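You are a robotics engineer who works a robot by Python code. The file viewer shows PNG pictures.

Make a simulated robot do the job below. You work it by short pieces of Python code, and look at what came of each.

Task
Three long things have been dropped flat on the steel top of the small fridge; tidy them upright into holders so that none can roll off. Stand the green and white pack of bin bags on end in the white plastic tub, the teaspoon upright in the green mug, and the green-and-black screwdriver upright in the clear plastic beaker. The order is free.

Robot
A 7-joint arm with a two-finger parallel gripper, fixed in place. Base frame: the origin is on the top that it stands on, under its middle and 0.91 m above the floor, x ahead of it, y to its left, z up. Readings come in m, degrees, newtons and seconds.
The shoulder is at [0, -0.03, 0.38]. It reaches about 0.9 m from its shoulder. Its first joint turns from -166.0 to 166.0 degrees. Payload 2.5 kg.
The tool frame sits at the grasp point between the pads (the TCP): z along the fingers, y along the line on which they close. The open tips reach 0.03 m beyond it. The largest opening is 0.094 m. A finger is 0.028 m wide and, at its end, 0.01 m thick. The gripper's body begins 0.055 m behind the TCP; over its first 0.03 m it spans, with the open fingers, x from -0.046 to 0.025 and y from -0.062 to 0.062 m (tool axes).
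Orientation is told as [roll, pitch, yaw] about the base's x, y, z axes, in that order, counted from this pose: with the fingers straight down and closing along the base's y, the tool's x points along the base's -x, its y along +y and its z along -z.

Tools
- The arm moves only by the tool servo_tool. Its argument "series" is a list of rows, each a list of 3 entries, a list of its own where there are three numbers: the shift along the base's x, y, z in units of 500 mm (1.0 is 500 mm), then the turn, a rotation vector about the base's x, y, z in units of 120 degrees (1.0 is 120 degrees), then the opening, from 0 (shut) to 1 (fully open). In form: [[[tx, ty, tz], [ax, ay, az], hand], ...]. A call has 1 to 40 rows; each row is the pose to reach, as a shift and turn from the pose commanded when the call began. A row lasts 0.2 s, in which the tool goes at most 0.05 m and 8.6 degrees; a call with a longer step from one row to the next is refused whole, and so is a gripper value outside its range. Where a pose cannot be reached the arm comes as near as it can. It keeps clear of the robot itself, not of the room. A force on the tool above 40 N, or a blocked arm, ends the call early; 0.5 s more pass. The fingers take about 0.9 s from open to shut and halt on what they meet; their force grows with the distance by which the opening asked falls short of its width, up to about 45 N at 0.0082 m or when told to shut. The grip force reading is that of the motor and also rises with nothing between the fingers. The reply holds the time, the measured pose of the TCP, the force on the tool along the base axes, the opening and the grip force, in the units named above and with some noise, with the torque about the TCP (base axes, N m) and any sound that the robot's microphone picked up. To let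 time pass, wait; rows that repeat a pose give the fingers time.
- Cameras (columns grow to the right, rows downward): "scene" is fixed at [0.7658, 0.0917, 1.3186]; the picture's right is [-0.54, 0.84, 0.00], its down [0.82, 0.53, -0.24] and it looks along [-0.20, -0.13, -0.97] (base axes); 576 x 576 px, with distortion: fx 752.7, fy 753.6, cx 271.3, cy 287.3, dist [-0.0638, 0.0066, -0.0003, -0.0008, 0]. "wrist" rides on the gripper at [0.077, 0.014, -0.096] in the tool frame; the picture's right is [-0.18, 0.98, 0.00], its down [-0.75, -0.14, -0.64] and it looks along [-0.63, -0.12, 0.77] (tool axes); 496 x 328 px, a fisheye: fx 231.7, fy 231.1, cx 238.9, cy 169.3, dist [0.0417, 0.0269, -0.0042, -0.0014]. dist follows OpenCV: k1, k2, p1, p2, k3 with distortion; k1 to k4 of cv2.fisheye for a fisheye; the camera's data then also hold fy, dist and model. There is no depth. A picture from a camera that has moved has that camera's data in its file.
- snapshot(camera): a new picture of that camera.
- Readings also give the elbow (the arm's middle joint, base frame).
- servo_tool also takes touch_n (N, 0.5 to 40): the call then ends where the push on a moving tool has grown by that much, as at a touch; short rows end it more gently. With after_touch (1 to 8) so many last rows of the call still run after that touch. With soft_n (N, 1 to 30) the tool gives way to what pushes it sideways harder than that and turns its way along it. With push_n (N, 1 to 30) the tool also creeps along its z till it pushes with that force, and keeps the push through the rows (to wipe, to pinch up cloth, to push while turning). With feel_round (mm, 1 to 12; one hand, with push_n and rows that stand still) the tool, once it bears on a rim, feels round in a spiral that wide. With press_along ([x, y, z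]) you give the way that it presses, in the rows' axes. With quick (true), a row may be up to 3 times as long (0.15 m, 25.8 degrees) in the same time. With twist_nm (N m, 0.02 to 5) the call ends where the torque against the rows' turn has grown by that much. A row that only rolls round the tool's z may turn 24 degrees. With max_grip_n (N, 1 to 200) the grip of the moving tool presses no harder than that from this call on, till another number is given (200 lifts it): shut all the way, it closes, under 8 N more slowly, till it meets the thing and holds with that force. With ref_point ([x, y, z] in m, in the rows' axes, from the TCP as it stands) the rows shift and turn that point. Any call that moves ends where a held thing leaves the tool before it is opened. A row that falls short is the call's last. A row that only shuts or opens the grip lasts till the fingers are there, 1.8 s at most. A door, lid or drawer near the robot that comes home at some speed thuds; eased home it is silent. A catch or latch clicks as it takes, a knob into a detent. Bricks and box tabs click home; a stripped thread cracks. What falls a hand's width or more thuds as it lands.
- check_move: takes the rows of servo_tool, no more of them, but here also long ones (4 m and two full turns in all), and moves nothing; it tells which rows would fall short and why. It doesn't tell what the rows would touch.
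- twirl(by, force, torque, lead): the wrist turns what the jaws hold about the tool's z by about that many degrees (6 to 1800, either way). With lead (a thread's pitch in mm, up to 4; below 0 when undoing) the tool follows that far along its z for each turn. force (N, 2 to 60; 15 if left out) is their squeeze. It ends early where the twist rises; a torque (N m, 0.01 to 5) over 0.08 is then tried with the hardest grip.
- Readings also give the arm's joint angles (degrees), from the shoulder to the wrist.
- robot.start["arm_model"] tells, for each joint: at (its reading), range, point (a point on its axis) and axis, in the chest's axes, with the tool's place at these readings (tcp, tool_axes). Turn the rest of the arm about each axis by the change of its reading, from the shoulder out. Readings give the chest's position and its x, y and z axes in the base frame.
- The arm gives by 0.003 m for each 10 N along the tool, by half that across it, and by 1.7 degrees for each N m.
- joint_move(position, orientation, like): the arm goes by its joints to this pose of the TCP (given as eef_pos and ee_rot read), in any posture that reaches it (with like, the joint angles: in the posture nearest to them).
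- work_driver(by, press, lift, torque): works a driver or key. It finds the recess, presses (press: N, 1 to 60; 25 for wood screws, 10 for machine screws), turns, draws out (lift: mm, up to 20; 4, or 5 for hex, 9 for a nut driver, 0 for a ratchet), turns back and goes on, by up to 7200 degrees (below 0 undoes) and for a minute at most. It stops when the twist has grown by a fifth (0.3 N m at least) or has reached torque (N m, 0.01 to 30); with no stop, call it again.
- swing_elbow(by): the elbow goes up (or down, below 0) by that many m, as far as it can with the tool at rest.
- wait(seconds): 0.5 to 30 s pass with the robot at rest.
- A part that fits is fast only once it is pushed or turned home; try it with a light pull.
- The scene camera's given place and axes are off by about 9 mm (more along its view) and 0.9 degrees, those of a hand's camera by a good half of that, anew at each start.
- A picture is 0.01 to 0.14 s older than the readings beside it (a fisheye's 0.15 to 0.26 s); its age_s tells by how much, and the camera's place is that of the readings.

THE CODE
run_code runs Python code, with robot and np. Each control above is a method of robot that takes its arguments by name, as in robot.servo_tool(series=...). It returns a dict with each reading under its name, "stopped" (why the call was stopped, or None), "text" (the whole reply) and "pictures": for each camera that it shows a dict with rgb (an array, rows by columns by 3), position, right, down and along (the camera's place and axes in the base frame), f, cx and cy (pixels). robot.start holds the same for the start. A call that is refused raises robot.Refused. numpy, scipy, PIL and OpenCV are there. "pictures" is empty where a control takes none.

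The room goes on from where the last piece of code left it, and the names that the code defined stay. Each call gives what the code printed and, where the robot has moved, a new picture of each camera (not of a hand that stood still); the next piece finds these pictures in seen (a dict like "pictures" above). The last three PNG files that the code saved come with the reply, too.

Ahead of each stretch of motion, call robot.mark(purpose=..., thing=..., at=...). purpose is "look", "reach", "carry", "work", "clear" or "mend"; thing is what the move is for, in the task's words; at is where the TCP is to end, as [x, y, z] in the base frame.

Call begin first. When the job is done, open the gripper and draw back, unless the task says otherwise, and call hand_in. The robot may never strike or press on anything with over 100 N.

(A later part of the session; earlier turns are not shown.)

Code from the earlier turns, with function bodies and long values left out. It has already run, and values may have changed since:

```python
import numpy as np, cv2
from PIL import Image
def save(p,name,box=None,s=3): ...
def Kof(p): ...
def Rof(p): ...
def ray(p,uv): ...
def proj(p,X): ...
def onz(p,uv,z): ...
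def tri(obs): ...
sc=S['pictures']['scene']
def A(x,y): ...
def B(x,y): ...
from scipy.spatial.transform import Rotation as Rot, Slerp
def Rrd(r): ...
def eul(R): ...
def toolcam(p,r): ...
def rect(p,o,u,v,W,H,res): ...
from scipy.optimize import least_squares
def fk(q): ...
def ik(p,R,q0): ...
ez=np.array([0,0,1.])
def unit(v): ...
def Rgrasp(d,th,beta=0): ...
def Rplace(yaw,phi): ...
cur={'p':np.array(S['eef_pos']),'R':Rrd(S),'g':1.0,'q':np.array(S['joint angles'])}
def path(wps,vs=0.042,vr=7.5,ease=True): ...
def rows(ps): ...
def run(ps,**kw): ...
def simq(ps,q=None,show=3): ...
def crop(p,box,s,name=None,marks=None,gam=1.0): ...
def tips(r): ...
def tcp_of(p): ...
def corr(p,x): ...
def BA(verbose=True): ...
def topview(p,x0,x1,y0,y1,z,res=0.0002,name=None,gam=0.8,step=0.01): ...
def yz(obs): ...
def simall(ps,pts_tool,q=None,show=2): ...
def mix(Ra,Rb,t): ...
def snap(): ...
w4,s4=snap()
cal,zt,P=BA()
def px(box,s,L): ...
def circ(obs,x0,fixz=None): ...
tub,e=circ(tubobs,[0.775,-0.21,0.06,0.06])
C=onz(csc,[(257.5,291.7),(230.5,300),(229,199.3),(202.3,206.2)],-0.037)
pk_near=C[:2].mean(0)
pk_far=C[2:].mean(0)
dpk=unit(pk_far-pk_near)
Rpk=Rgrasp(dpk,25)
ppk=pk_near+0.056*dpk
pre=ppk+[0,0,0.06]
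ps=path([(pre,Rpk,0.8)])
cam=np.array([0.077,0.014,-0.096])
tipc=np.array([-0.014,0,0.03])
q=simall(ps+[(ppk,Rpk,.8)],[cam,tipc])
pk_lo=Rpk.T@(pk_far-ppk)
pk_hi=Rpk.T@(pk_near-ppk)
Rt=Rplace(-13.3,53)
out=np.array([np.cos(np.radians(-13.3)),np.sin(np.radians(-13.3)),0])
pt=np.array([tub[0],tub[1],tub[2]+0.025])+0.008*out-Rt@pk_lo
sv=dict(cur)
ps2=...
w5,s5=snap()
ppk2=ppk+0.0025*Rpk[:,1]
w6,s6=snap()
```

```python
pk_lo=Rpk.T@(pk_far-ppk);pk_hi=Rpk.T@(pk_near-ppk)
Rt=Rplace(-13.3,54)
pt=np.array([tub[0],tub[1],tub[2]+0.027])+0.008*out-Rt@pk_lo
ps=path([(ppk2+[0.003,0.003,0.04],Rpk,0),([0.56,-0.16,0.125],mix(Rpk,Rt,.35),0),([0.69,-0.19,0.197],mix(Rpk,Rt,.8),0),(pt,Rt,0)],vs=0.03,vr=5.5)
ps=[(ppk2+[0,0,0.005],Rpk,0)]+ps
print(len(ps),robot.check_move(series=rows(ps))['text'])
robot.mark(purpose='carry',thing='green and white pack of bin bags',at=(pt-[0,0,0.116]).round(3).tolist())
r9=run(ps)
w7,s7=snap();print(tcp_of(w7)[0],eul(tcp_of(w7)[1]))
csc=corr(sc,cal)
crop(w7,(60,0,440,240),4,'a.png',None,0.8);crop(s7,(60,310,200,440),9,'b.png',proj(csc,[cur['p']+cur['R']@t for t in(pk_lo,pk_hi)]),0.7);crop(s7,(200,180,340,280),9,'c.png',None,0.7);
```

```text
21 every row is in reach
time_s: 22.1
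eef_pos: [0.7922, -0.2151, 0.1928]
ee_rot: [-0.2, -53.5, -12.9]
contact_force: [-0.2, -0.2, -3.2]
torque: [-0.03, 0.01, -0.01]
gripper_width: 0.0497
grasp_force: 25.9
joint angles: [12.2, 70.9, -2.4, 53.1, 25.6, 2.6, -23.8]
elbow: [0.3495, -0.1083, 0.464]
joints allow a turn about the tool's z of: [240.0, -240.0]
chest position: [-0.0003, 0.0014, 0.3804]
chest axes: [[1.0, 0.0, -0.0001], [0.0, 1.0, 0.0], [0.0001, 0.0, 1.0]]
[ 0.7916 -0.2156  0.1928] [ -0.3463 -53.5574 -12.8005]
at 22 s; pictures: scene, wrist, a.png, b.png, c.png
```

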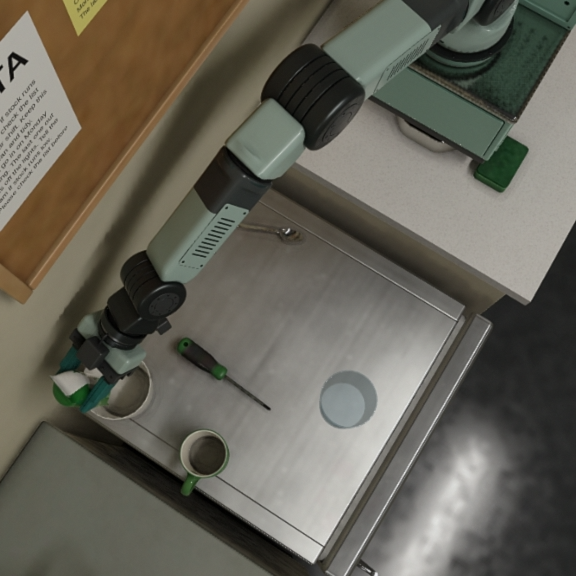

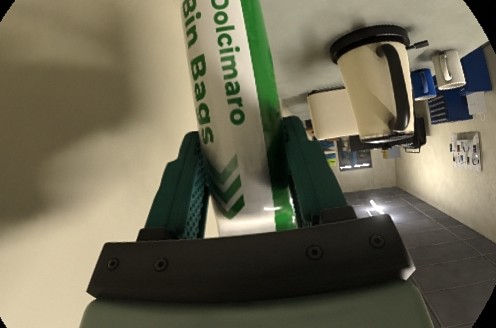

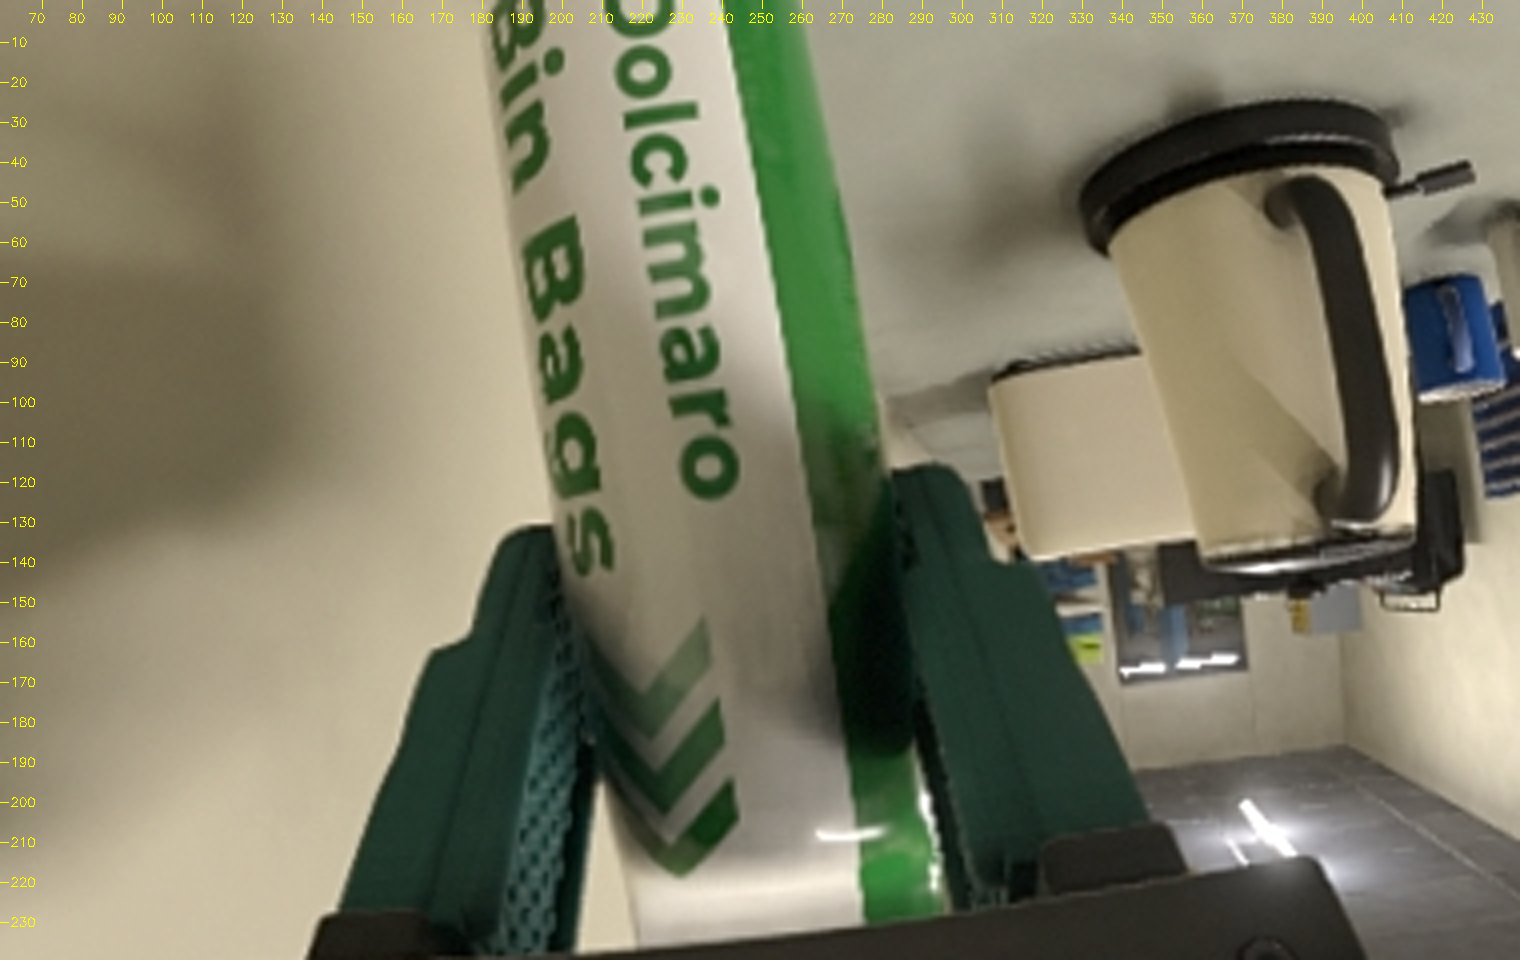

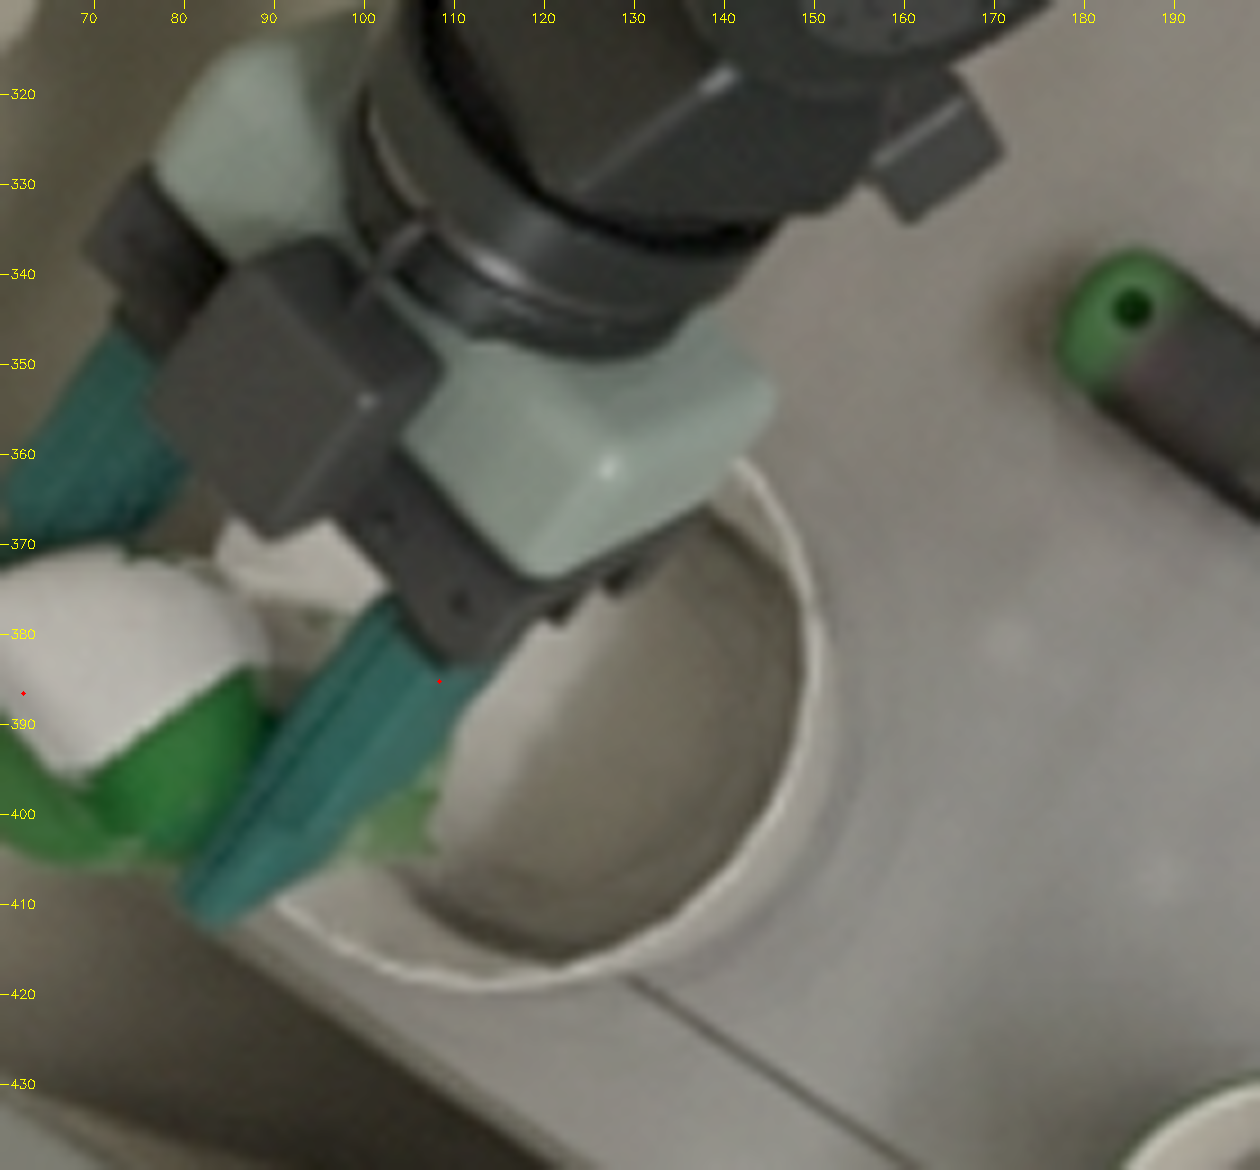

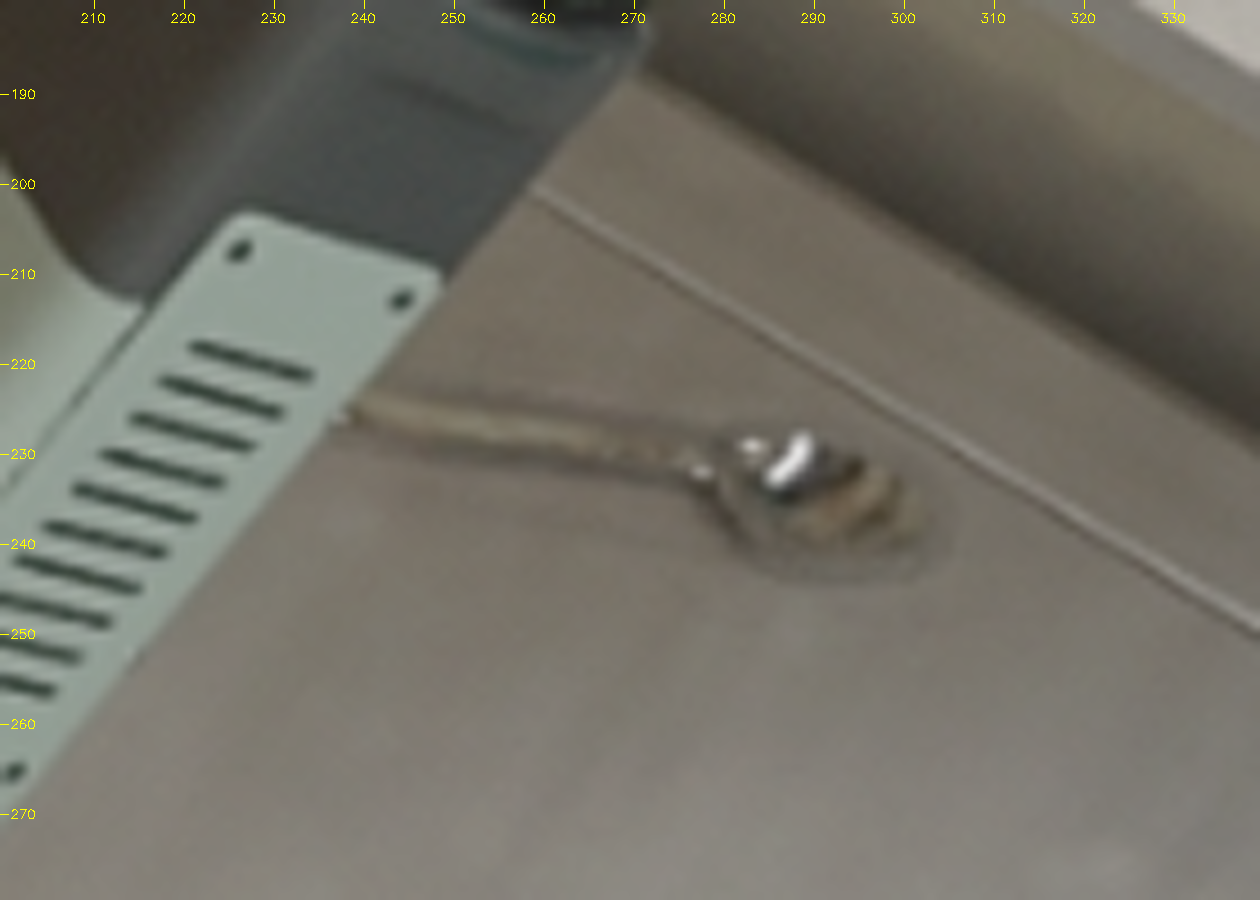

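```python
crop(s7,(35,340,165,430),11,'a.png',None,0.6)
# features on the pack: triangulate from the two views before the lift, then fit the pose in the new view
def f4(box,s,L): return px(box,s,L)
F5=f4((120,20),4,[(511,389),(486,671),(482,572),(478,177)]); F6=f4((120,0),4,[(464,489),(452,893),(416,768),(458,191)]); F7=f4((60,0),4,[(710,468),(681,877),(654,741),(709,198)])
c5,c6,c7=[corr(w,cal) for w in(w5,w6,w7)]
cen=(pk_near+pk_far)/2; ey=np.cross(ez,dpk)
def onpack(p,uv,a=0.026,b=0.024):
    o=p['position']-cen;d=ray(p,uv);o2=np.array([o@ey/a,o[2]/b]);d2=np.array([d@ey/a,d[2]/b])
    t=min(np.roots([d2@d2,2*o2@d2,o2@o2-1]).real);return p['position']+t*d
a6,R6=tcp_of(w6);a7,R7=tcp_of(w7)
X=np.array([onpack(c6,u) for u in F6]);print(X, [onpack(c5,u) for u in F5])
Xt=(X-a6)@R6
lo=(pk_far+0.002*Rpk[:,1]-a6)@R6;hi=(pk_near+0.002*Rpk[:,1]-a6)@R6
corners=np.array([lo+[0,s*.026,0] for s in(1,-1)]+[hi+[0,s*.026,0] for s in(1,-1)])
print(proj(csc,corners@R7.T+a7))
```

```text
[[ 0.4549 -0.1822 -0.0134]
 [ 0.4982 -0.1482 -0.0137]
 [ 0.4872 -0.1636 -0.0141]
 [ 0.4271 -0.2068 -0.0148]] [array([ 0.4537, -0.1834, -0.0134]), array([ 0.4987, -0.1514, -0.0143]), array([ 0.4837, -0.1651, -0.0137]), array([ 0.4278, -0.2133, -0.0134])]
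[[117.319  396.9442]
 [ 96.6373 374.5827]
 [ 72.8361 400.7577]
 [ 48.993  374.4543]]
at 22 s; pictures: a.png
```

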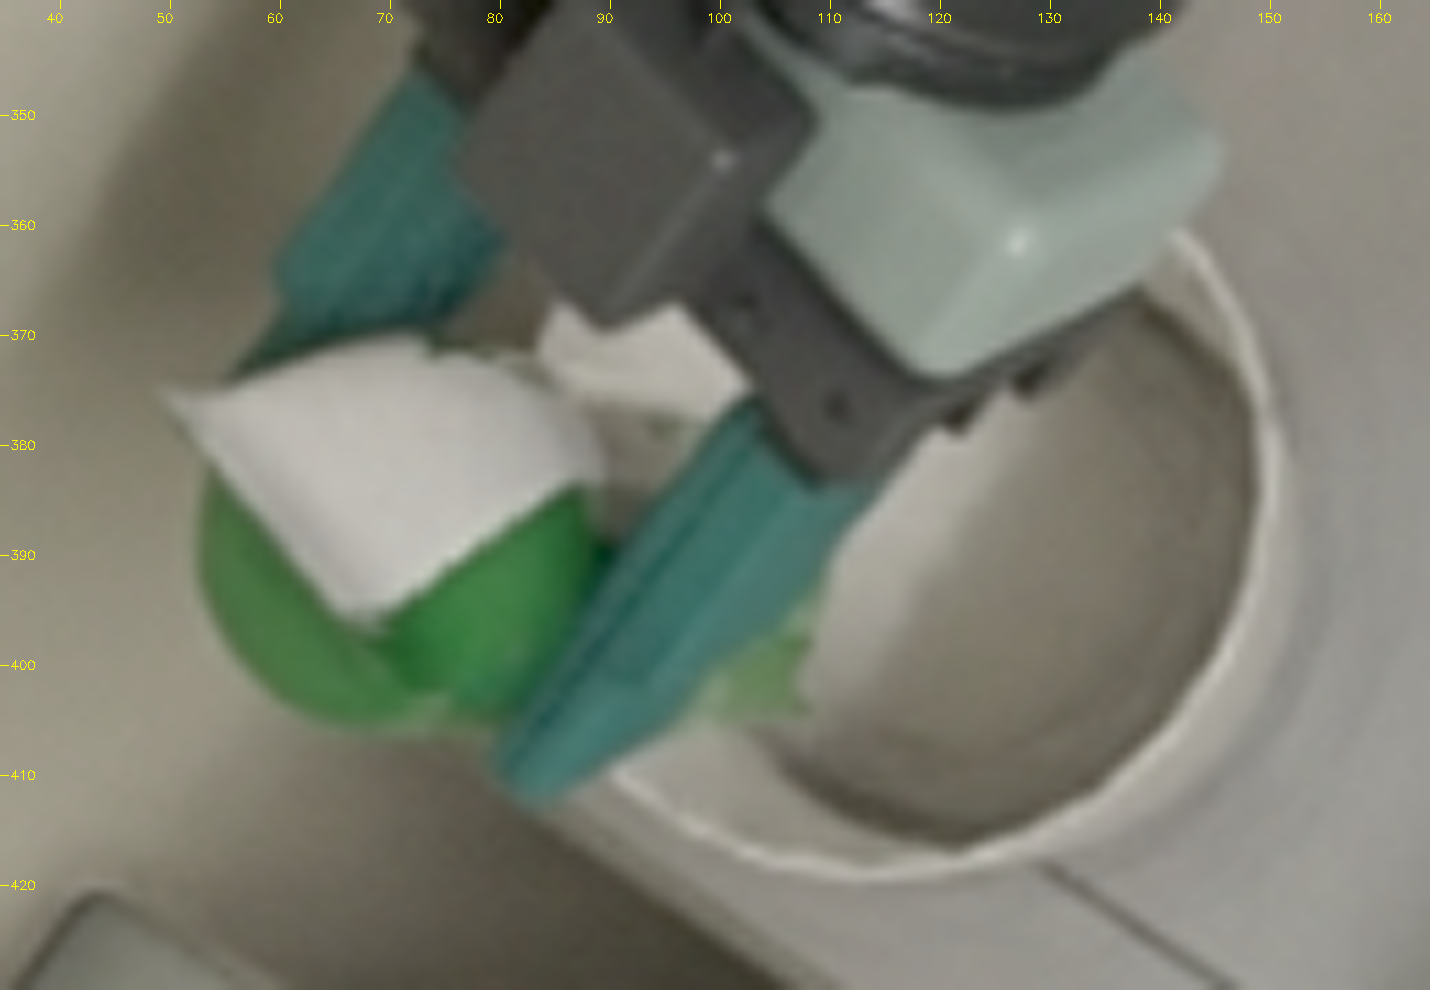

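```python
def posed(x,T): return Rot.from_rotvec(x[3:]).apply(T-[0,0,0.015])+[0,0,0.015]+x[:3]
def f(x):
    e1=(proj(c7,posed(x,Xt)@R7.T+a7)-np.array(F7)).ravel()/1.5
    e2=(proj(csc,posed(x,corners[[0,2,3]])@R7.T+a7)-np.array([(108.3,404.3),(74.5,403.5),(49,374.5)])).ravel()
    return np.r_[e1,e2,x[:3]/[0.008,0.002,0.008],x[3:]/[0.04,0.3,0.04]]
s=least_squares(f,np.zeros(6),x_scale=0.01);print(s.x,np.degrees(s.x[3:]),s.fun.round(1))
pk_lo,pk_hi=posed(s.x,np.array([lo,hi]))
print('lo',pk_lo,cur['p']+cur['R']@pk_lo,'hi',cur['p']+cur['R']@pk_hi,'axis',cur['R']@unit(pk_hi-pk_lo),'tub',tub)
```

```text
[-0.0023  0.0001  0.0054  0.     -0.0999 -0.006 ] [ 0.0016 -5.7257 -0.3452] [-0.5  0.3  2.  -1.3  0.8  0.1 -1.   0.5  0.8  0.4 -1.2 -2.7  0.3  0.1
 -0.3  0.   0.7  0.  -0.3 -0.2]
lo [ 0.106  -0.0027  0.0901] [ 0.8006 -0.2218  0.0547] hi [ 0.8165 -0.2246  0.2444] axis [ 0.0833 -0.0146  0.9964] tub [ 0.7725 -0.2124  0.0316  0.0592]
at 22 s; pictures: none, as the robot has not moved
```

```python
Rt2=Rplace(-13.3,48)
foot=np.array([tub[0],tub[1],0])+0.0115*out
def at(z,R=Rt2): return foot+[0,0,z]-R@pk_lo
ps=path([(at(0.03,mix(Rt,Rt2,.6)),mix(Rt,Rt2,.6),0),(at(-0.01),Rt2,0),(at(-0.046),Rt2,0)],vs=0.018)
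ps_t=[(at(z),Rt2,0) for z in np.arange(-0.048,-0.070,-0.002)]
print(Rt2@unit(pk_hi-pk_lo),robot.check_move(series=rows(ps+ps_t))['text']);simall(ps+ps_t,[pk_lo],show=4)
robot.mark(purpose='carry',thing='green and white pack of bin bags',at=at(-0.058).round(3).tolist())
r10=run(ps)
if not r10['stopped'] and abs(r10['contact_force'][2]+3.2)<1.5:
    r11=run(ps_t,touch_n=2.2)
w8,s8=snap();print(cur['p']+cur['R']@pk_lo)
crop(w8,(60,0,440,240),4,'a.png',None,0.8);crop(s8,(45,320,185,440),10,'b.png',None,0.6);
```

```text
[ 0.1842 -0.0385  0.9821] every row is in reach
0 [ 0.787 -0.214  0.185] [ 12.  71.  -2.  54.  26.   2. -24.] e 0.0 elb [ 0.35 -0.11  0.46] wr [ 0.63 -0.18  0.31] pts [[0.793, -0.219, 0.046]]
4 [ 0.788 -0.213  0.113] [ 10.  81.  -8.  43.  27.   9. -20.] e 0.0 elb [ 0.36 -0.1   0.4 ] wr [ 0.64 -0.18  0.25] pts [[0.784, -0.215, -0.027]]
8 [ 0.788 -0.213  0.089] [ 10.  85.  -8.  40.  27.   8. -19.] e 0.0 elb [ 0.36 -0.1   0.38] wr [ 0.64 -0.18  0.23] pts [[0.784, -0.215, -0.05]]
12 [ 0.788 -0.213  0.081] [ 10.  86.  -8.  38.  27.   9. -19.] e 0.0 elb [ 0.36 -0.1   0.37] wr [ 0.64 -0.18  0.22] pts [[0.784, -0.215, -0.058]]
16 [ 0.788 -0.213  0.073] [ 10.  87.  -9.  37.  27.   9. -19.] e 0.0 elb [ 0.36 -0.1   0.36] wr [ 0.64 -0.18  0.21] pts [[0.784, -0.215, -0.066]]
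18 [ 0.788 -0.213  0.069] [ 10.  88.  -9.  36.  27.   9. -19.] e 0.0 elb [ 0.36 -0.1   0.36] wr [ 0.64 -0.18  0.21] pts [[0.784, -0.215, -0.07]]
time_s: 23.8
eef_pos: [0.7896, -0.213, 0.0919]
ee_rot: [0.2, -47.8, -13.2]
contact_force: [-0.7, 0.4, -1.8]
torque: [0.02, 0.04, -0.03]
gripper_width: 0.0497
grasp_force: 25.8
joint angles: [10.3, 84.6, -8.4, 39.4, 26.6, 9.2, -18.7]
elbow: [0.362, -0.1019, 0.3788]
joints allow a turn about the tool's z of: [210.0, -210.0]
chest position: [-0.0003, 0.0014, 0.3804]
chest axes: [[1.0, 0.0, -0.0001], [0.0, 1.0, 0.0], [0.0001, 0.0, 1.0]]
time_s: 25.8
eef_pos: [0.7881, -0.2131, 0.0824]
ee_rot: [0.2, -47.7, -13.2]
contact_force: [-0.3, -0.3, -1.5]
torque: [0.04, 0.01, 0.0]
gripper_width: 0.0497
grasp_force: 25.1
joint angles: [10.5, 86.0, -8.1, 38.2, 26.5, 9.0, -18.8]
elbow: [0.359, -0.1012, 0.3704]
joints allow a turn about the tool's z of: [220.0, -210.0]
chest position: [-0.0003, 0.0014, 0.3804]
chest axes: [[1.0, 0.0, -0.0001], [0.0, 1.0, 0.0], [0.0001, 0.0, 1.0]]
stopped in row 8: the force on the tool changed by as much as was asked; the commanded pose now lies on the row's line, as far along as the tool got
[ 0.783  -0.2144 -0.0567]
at 26 s; pictures: scene, wrist, a.png, b.png
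```

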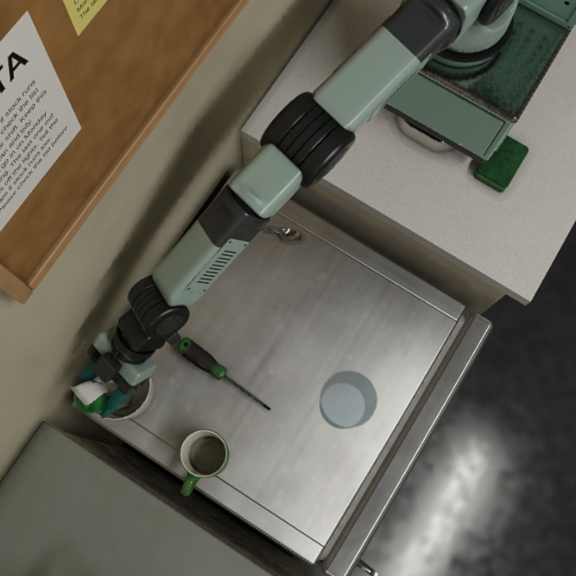

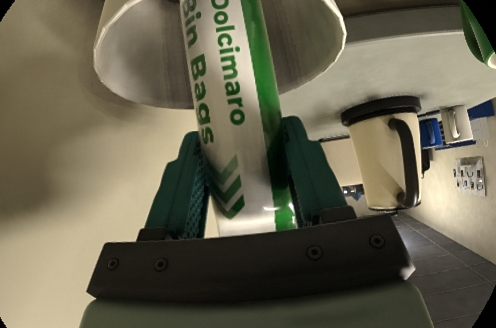

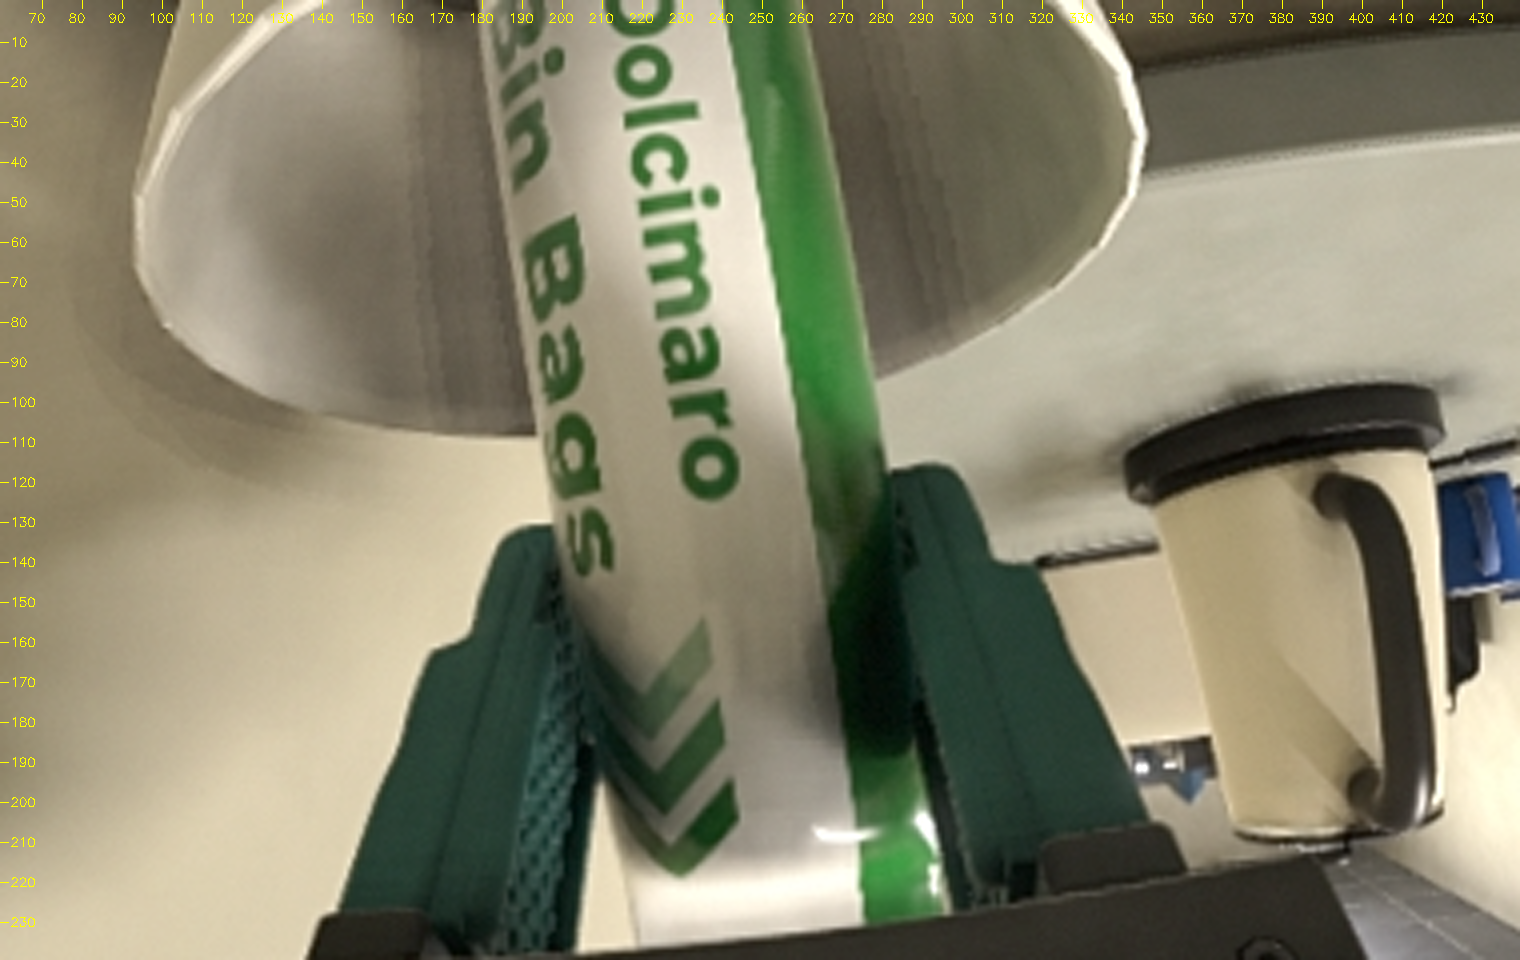

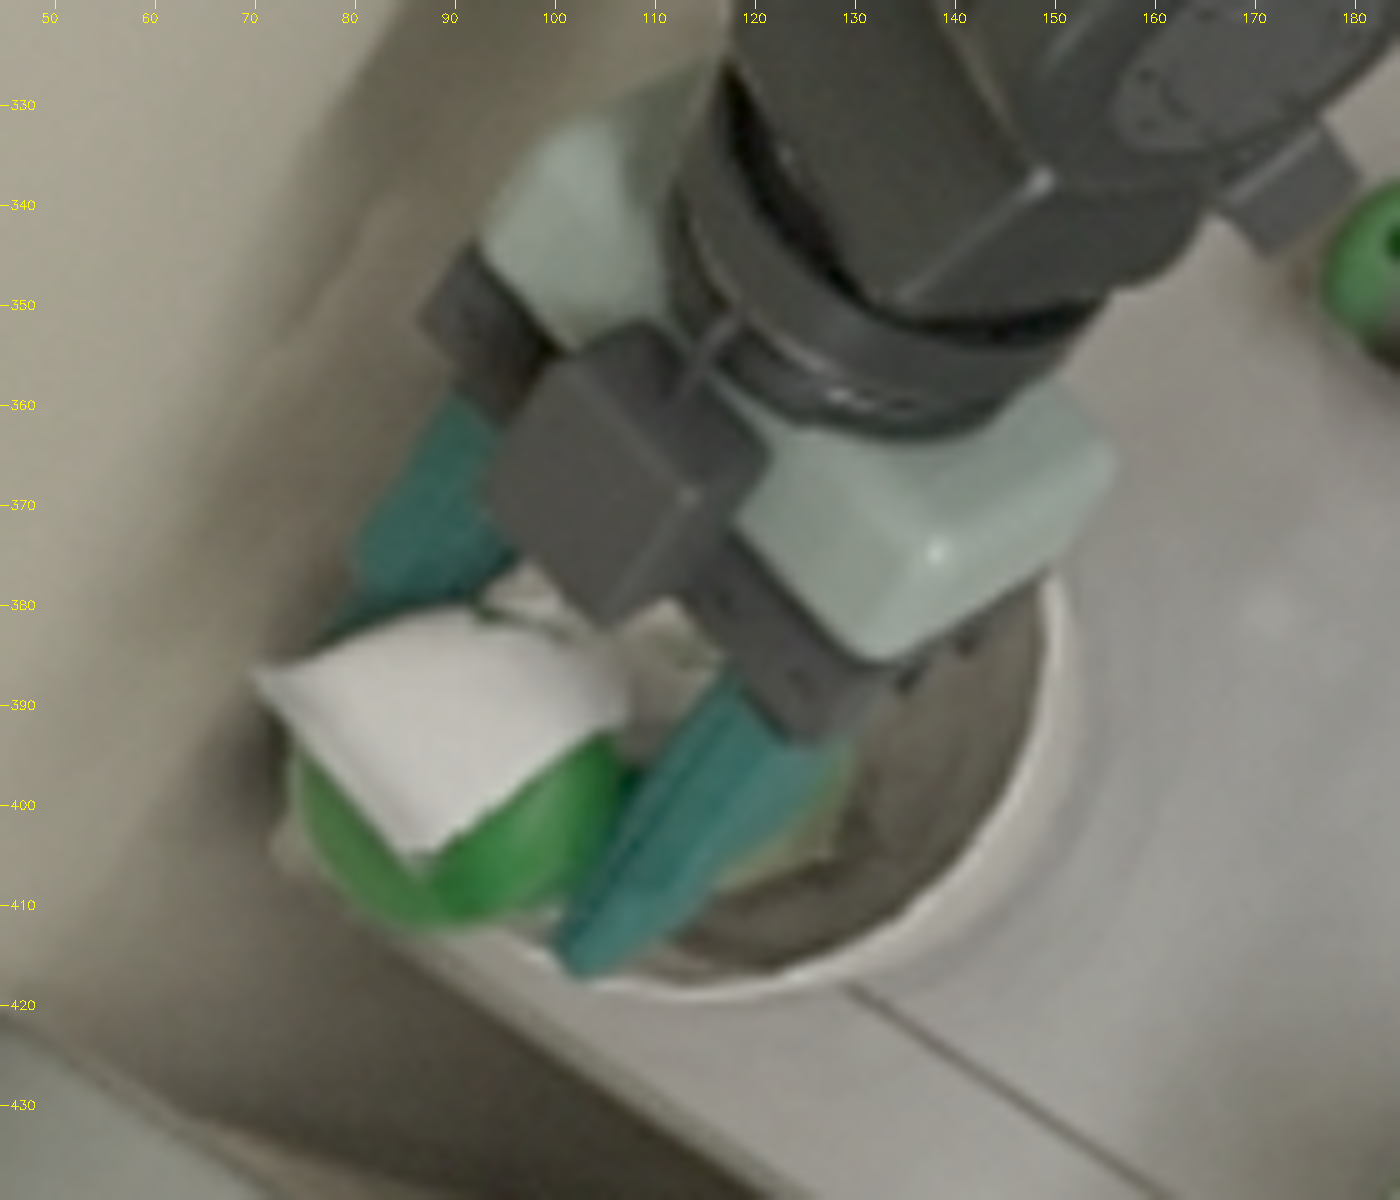

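```python
o8=[(w8,px((60,0),4,[(295,8),(175,118),(140,200),(142,265),(168,325),(310,412),(500,436),(900,370),(1055,286),(1135,195),(1142,130),(1115,55)]))]
t2,e=circ(o8,tub,tub[2]);print(t2,e)
a8,R8=tcp_of(w8);L=a8+R8@pk_lo;H=a8+R8@pk_hi;m=L+(H-L)*(tub[2]-L[2])/(H[2]-L[2]);print('axis at rim',m,np.linalg.norm(m[:2]-t2[:2]),np.linalg.norm(m[:2]-tub[:2]))
Image.fromarray(np.vstack([topview(p,0.62,0.69,-0.20,0.05,-0.045,0.0002) for p in (s4,w4)])).save('a.png')
```

```text
[ 0.7651 -0.2099 -0.7721  0.0579] 1.15
axis at rim [ 0.7991 -0.2187  0.0316] 0.03517700363245493 0.027390828701530597
at 26 s; pictures: a.png
```

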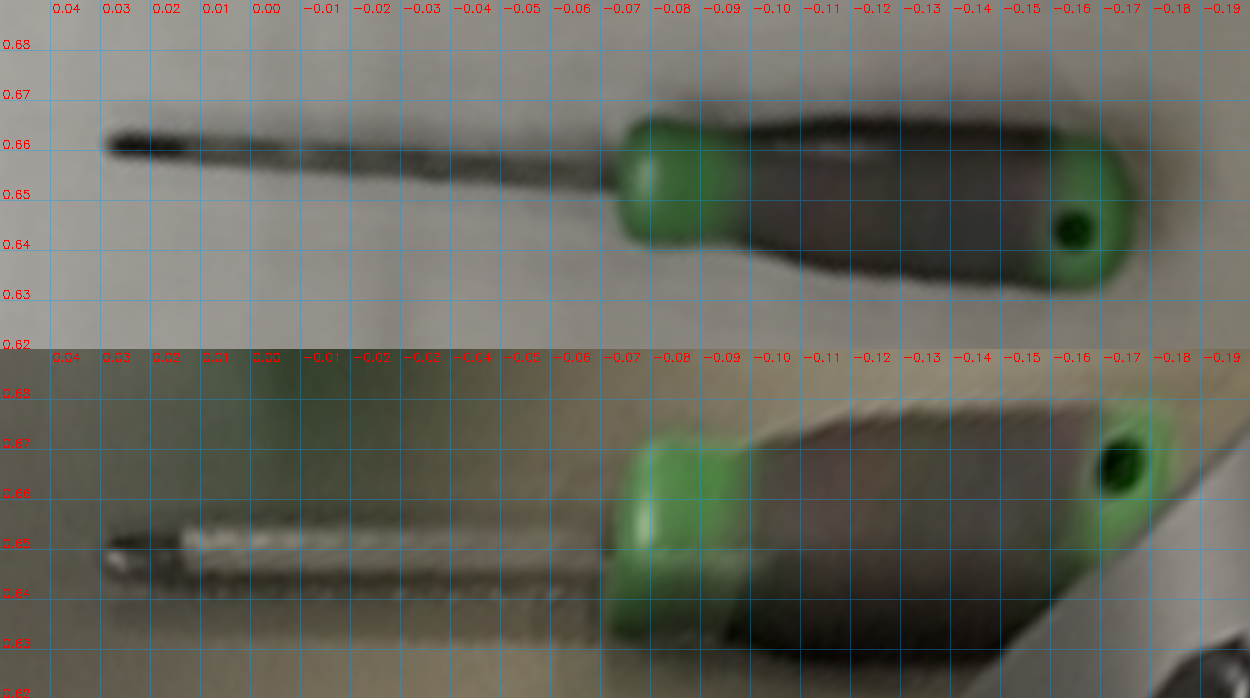

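```python
cur['R']=Rt2;cur['p']=np.array([0.7885,-0.2131,0.0824])
robot.mark(purpose='clear',thing='green and white pack of bin bags',at=[0.735,-0.2,0.135])
r12=run([(cur['p'],Rt2,g) for g in(0.53,0.58,0.76)])
w9,s9=snap()
crop(w9,(60,0,440,240),4,'a.png',None,0.8);crop(s9,(45,320,185,440),10,'b.png',None,0.6);
```

```text
time_s: 26.9
eef_pos: [0.7877, -0.213, 0.0823]
ee_rot: [0.2, -47.8, -13.2]
contact_force: [-0.2, 0.4, 0.9]
mean force: [0.03, -0.31, -0.39]
torque: [0.02, 0.0, 0.0]
gripper_width: 0.0718
grasp_force: 0.1
joint angles: [10.6, 85.8, -7.8, 38.6, 26.4, 8.6, -19.0]
elbow: [0.362, -0.1017, 0.3704]
joints allow a turn about the tool's z of: [220.0, -210.0]
chest position: [-0.0003, 0.0014, 0.3804]
chest axes: [[1.0, 0.0, 0.0], [0.0, 1.0, 0.0], [0.0, 0.0, 1.0]]
at 27 s; pictures: scene, wrist, a.png, b.png
```

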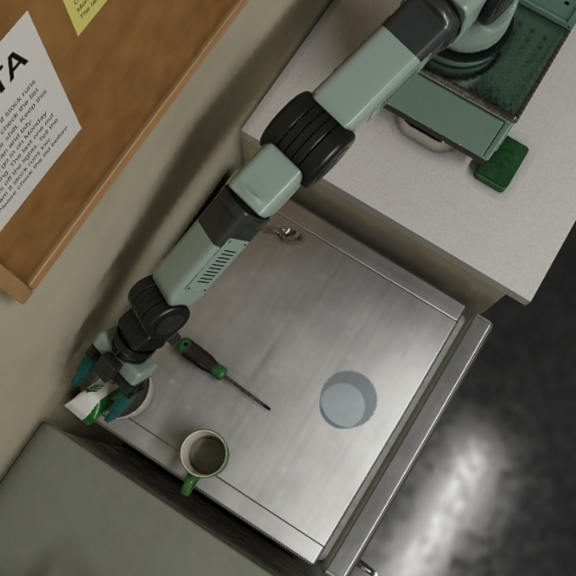

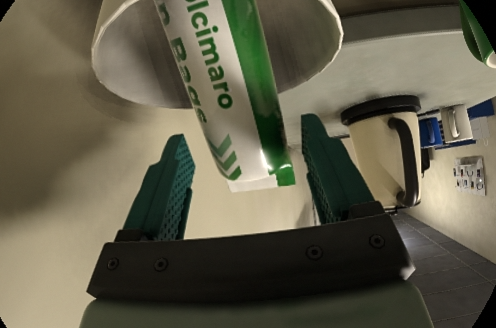

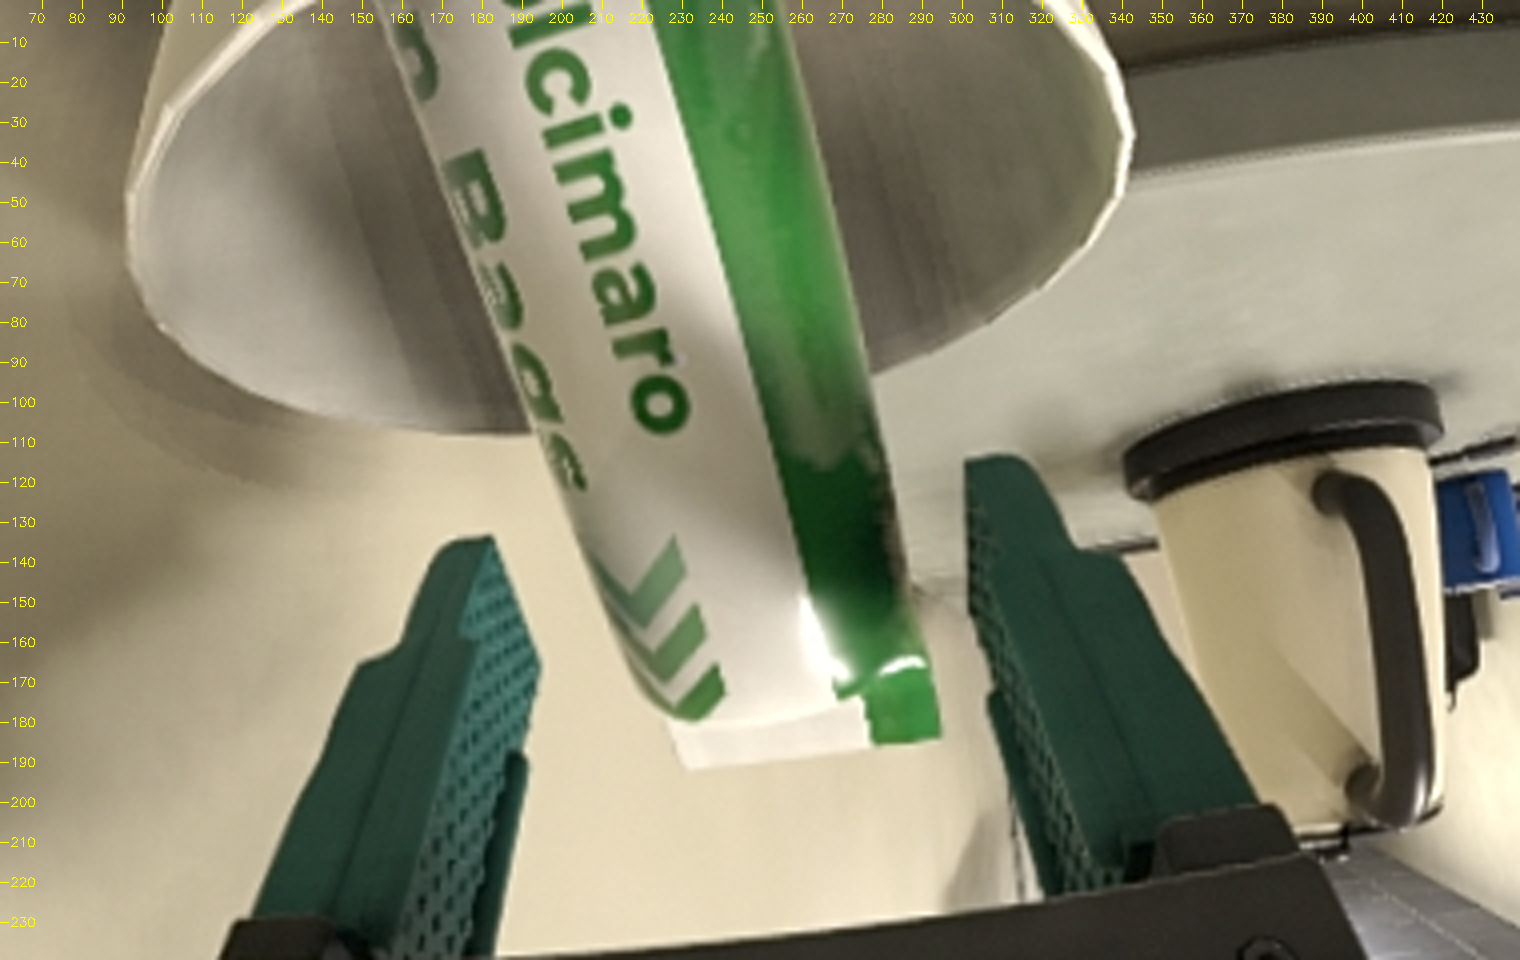

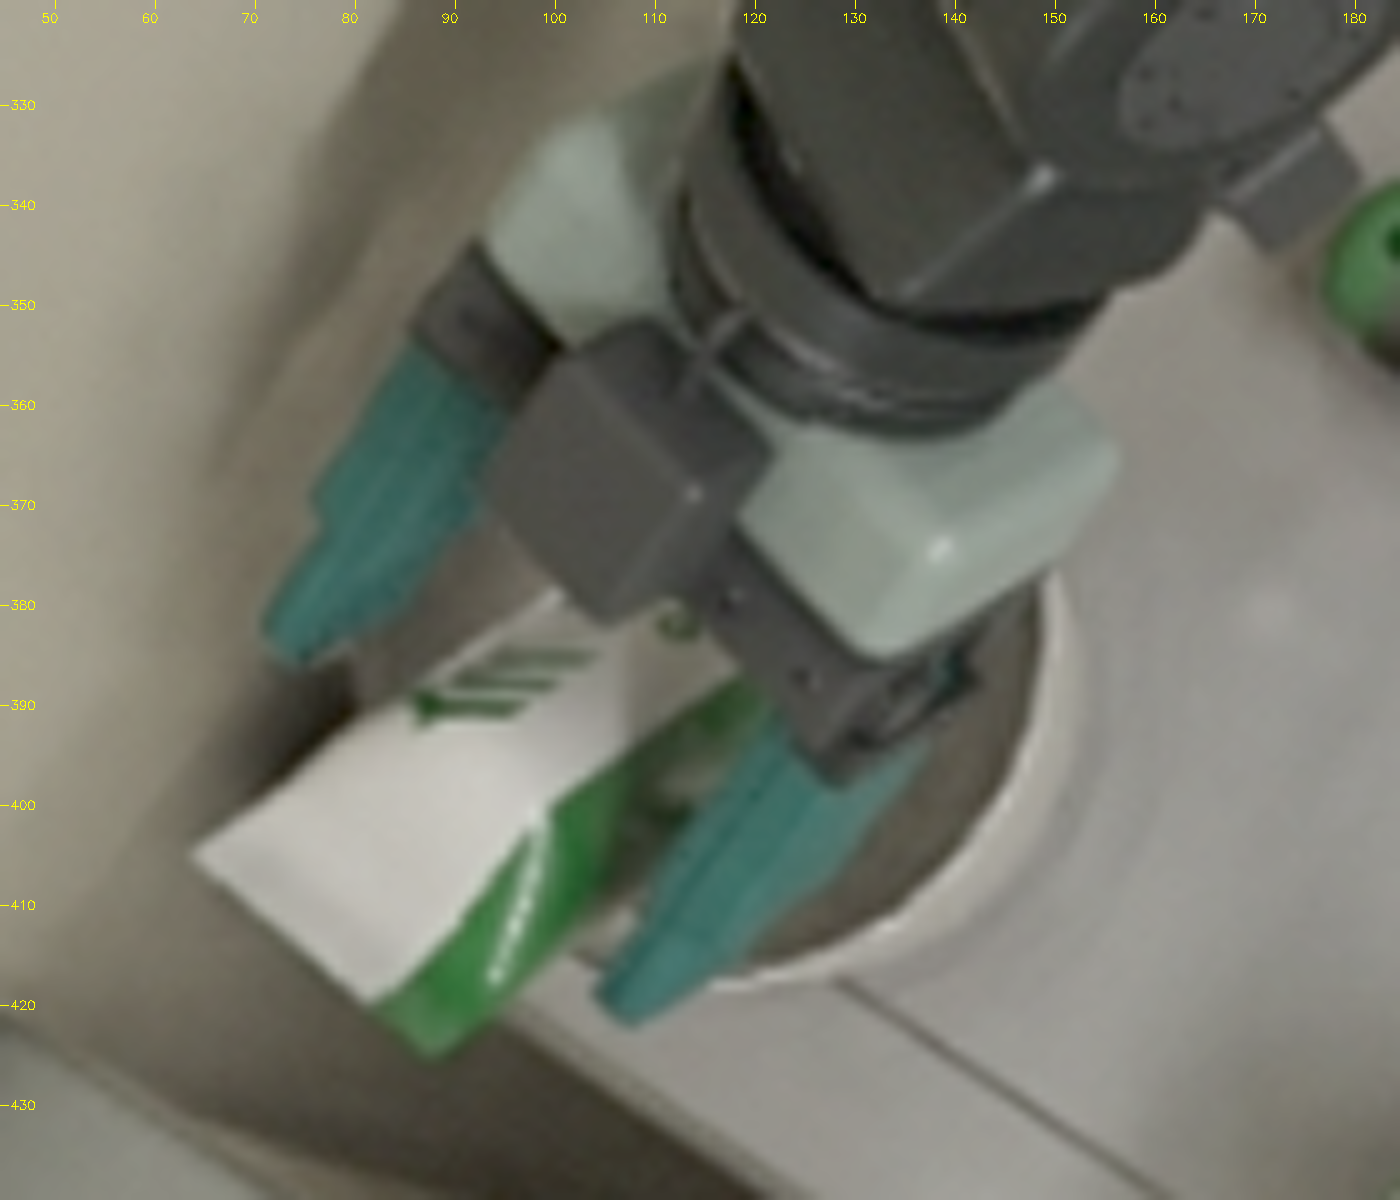

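```python
w9b,s9b=snap()
print(np.abs(s9b['rgb'][380:430,60:130].astype(int)-s9['rgb'][380:430,60:130]).mean())
c9=corr(w9,cal)
T1=tri([(csc,(63.5,405)),(c9,(231.5,191.7))]);T2=tri([(csc,(88,425.5)),(c9,(294.8,183.7))]);print(T1,T2,np.linalg.norm(T1[0]-T2[0]))
top=(T1[0]+T2[0])/2;print(top,'lean',np.degrees(np.arccos((top[2]+0.0575)/0.19)))
crop(w9b,(60,0,440,240),3,'a.png',None,0.8);
```

```text
0.8085714285714286
(array([ 0.8452, -0.2476,  0.0942]), [0.0006, 0.0006]) (array([ 0.8502, -0.1955,  0.094 ]), [0.0003, 0.0003]) 0.05230519852464189
[ 0.8477 -0.2215  0.0941] lean 37.065342159979735
at 27 s; pictures: a.png
```

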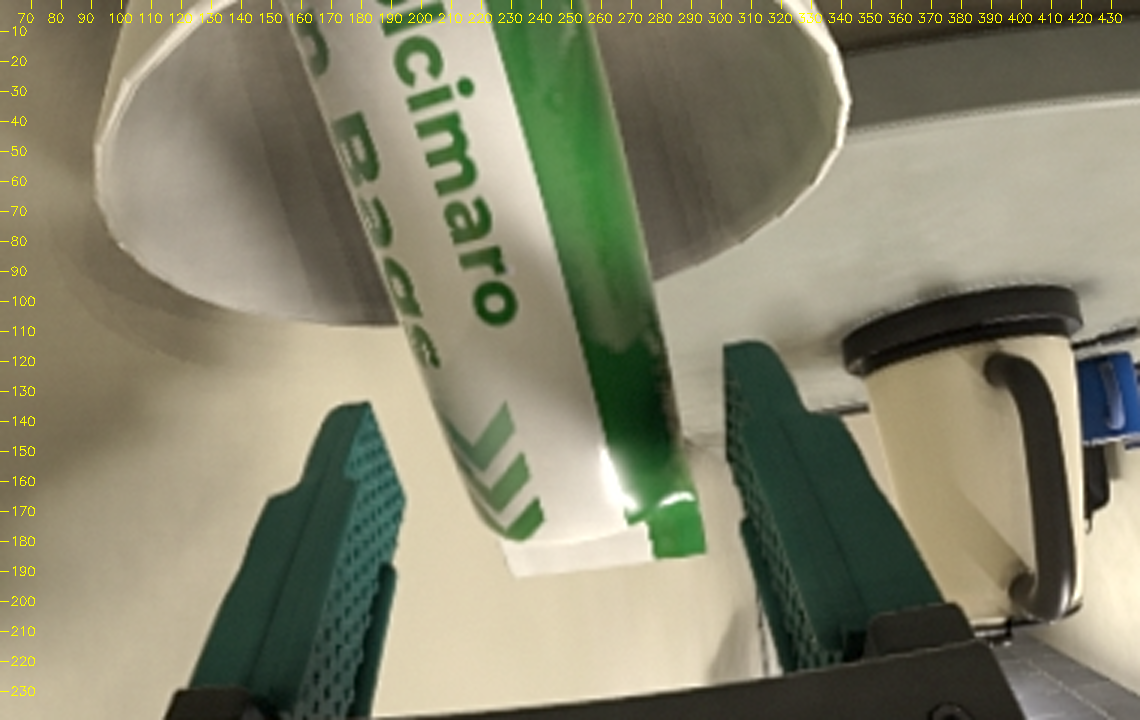

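```python
u=np.array([np.cos(np.radians(-6.5)),np.sin(np.radians(-6.5)),0]);al=np.radians(37.2)
axp=np.sin(al)*u+np.cos(al)*ez
G=top-0.042*axp
Rr=Rplace(-10,56);pr=G-0.018*Rr[:,2];print(G,pr)
tubc=np.array([tub[0],tub[1]-0.0012,0]);u2=np.array([np.cos(np.radians(-11)),np.sin(np.radians(-11)),0])
G2=tubc+0.036*u2+[0,0,0.0965];Rr2=Rplace(-11,72);pr2=G2-0.018*Rr2[:,2];print(G2,pr2)
psA=path([(pr,Rr,0.76)],vs=0.012,vr=4)
sv=dict(cur);cur.update(p=pr,R=Rr,g=0)
psB=path([(pr2,Rr2,0)],vs=0.007,vr=3)
cur.update(sv)
simall(psA+psB,[cam,np.array([0.014,0,0.03])],show=1)
print(robot.check_move(series=rows(psA+psB))['text'])
t=np.array([[sx*.014,sy*.036,.03] for sx in(1,-1) for sy in(1,-1)])
crop(w9b,(120,40,360,240),5,'a.png',proj(c9,np.vstack([t@Rr.T+pr,[G,top,top-0.08*axp]])),0.8);
```

```text
[ 0.8225 -0.2187  0.0607] [ 0.8078 -0.2161  0.0707]
[ 0.8078 -0.2205  0.0965] [ 0.791  -0.2172  0.1021]
0 [ 0.795 -0.214  0.079] [ 12.  88.  -4.  36.  25.   6. -22.] e 0.0 elb [ 0.36 -0.11  0.36] wr [ 0.64 -0.18  0.21] pts [[0.678, -0.174, 0.08], [0.809, -0.217, 0.049]]
1 [ 0.801 -0.215  0.075] [ 14.  90.   1.  33.  24.   4. -26.] e 0.0 elb [ 0.36 -0.12  0.34] wr [ 0.64 -0.18  0.2 ] pts [[0.683, -0.178, 0.07], [0.817, -0.218, 0.045]]
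2 [ 0.808 -0.216  0.071] [ 15.  93.   6.  28.  21.   3. -30.] e 0.0 elb [ 0.35 -0.12  0.32] wr [ 0.64 -0.19  0.19] pts [[0.689, -0.181, 0.061], [0.825, -0.219, 0.042]]
3 [ 0.806 -0.216  0.074] [ 17.  92.  12.  32.  18.  -1. -32.] e 0.0 elb [ 0.35 -0.13  0.33] wr [ 0.64 -0.19  0.18] pts [[0.688, -0.181, 0.06], [0.824, -0.219, 0.046]]
4 [ 0.803 -0.216  0.079] [ 20.  90.  19.  38.  11.  -7. -33.] e 0.0 elb [ 0.35 -0.14  0.34] wr [ 0.63 -0.18  0.18] pts [[0.686, -0.181, 0.06], [0.822, -0.22, 0.052]]
5 [ 0.8   -0.217  0.085] [ 22.  90.  24.  42.   6. -13. -32.] e 0.0 elb [ 0.34 -0.16  0.35] wr [ 0.62 -0.18  0.18] pts [[0.684, -0.181, 0.059], [0.82, -0.22, 0.059]]
6 [ 0.797 -0.217  0.09 ] [ 24.  89.  28.  46.   1. -18. -31.] e 0.0 elb [ 0.34 -0.16  0.35] wr [ 0.61 -0.18  0.17] pts [[0.683, -0.181, 0.059], [0.819, -0.221, 0.066]]
7 [ 0.794 -0.217  0.096] [ 26.  89.  30.  49.  -3. -22. -30.] e 0.0 elb [ 0.34 -0.17  0.36] wr [ 0.61 -0.18  0.17] pts [[0.682, -0.181, 0.059], [0.817, -0.221, 0.072]]
8 [ 0.792 -0.217  0.1  ] [ 27.  89.  31.  51.  -6. -25. -29.] e 0.0 elb [ 0.34 -0.18  0.36] wr [ 0.6  -0.18  0.17] pts [[0.681, -0.181, 0.059], [0.815, -0.222, 0.077]]
9 [ 0.791 -0.217  0.102] [ 27.  89.  31.  51.  -7. -27. -28.] e 0.0 elb [ 0.34 -0.18  0.36] wr [ 0.6  -0.18  0.17] pts [[0.681, -0.181, 0.058], [0.815, -0.222, 0.079]]
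every row is in reach
at 27 s; pictures: scene, wrist, a.png
```

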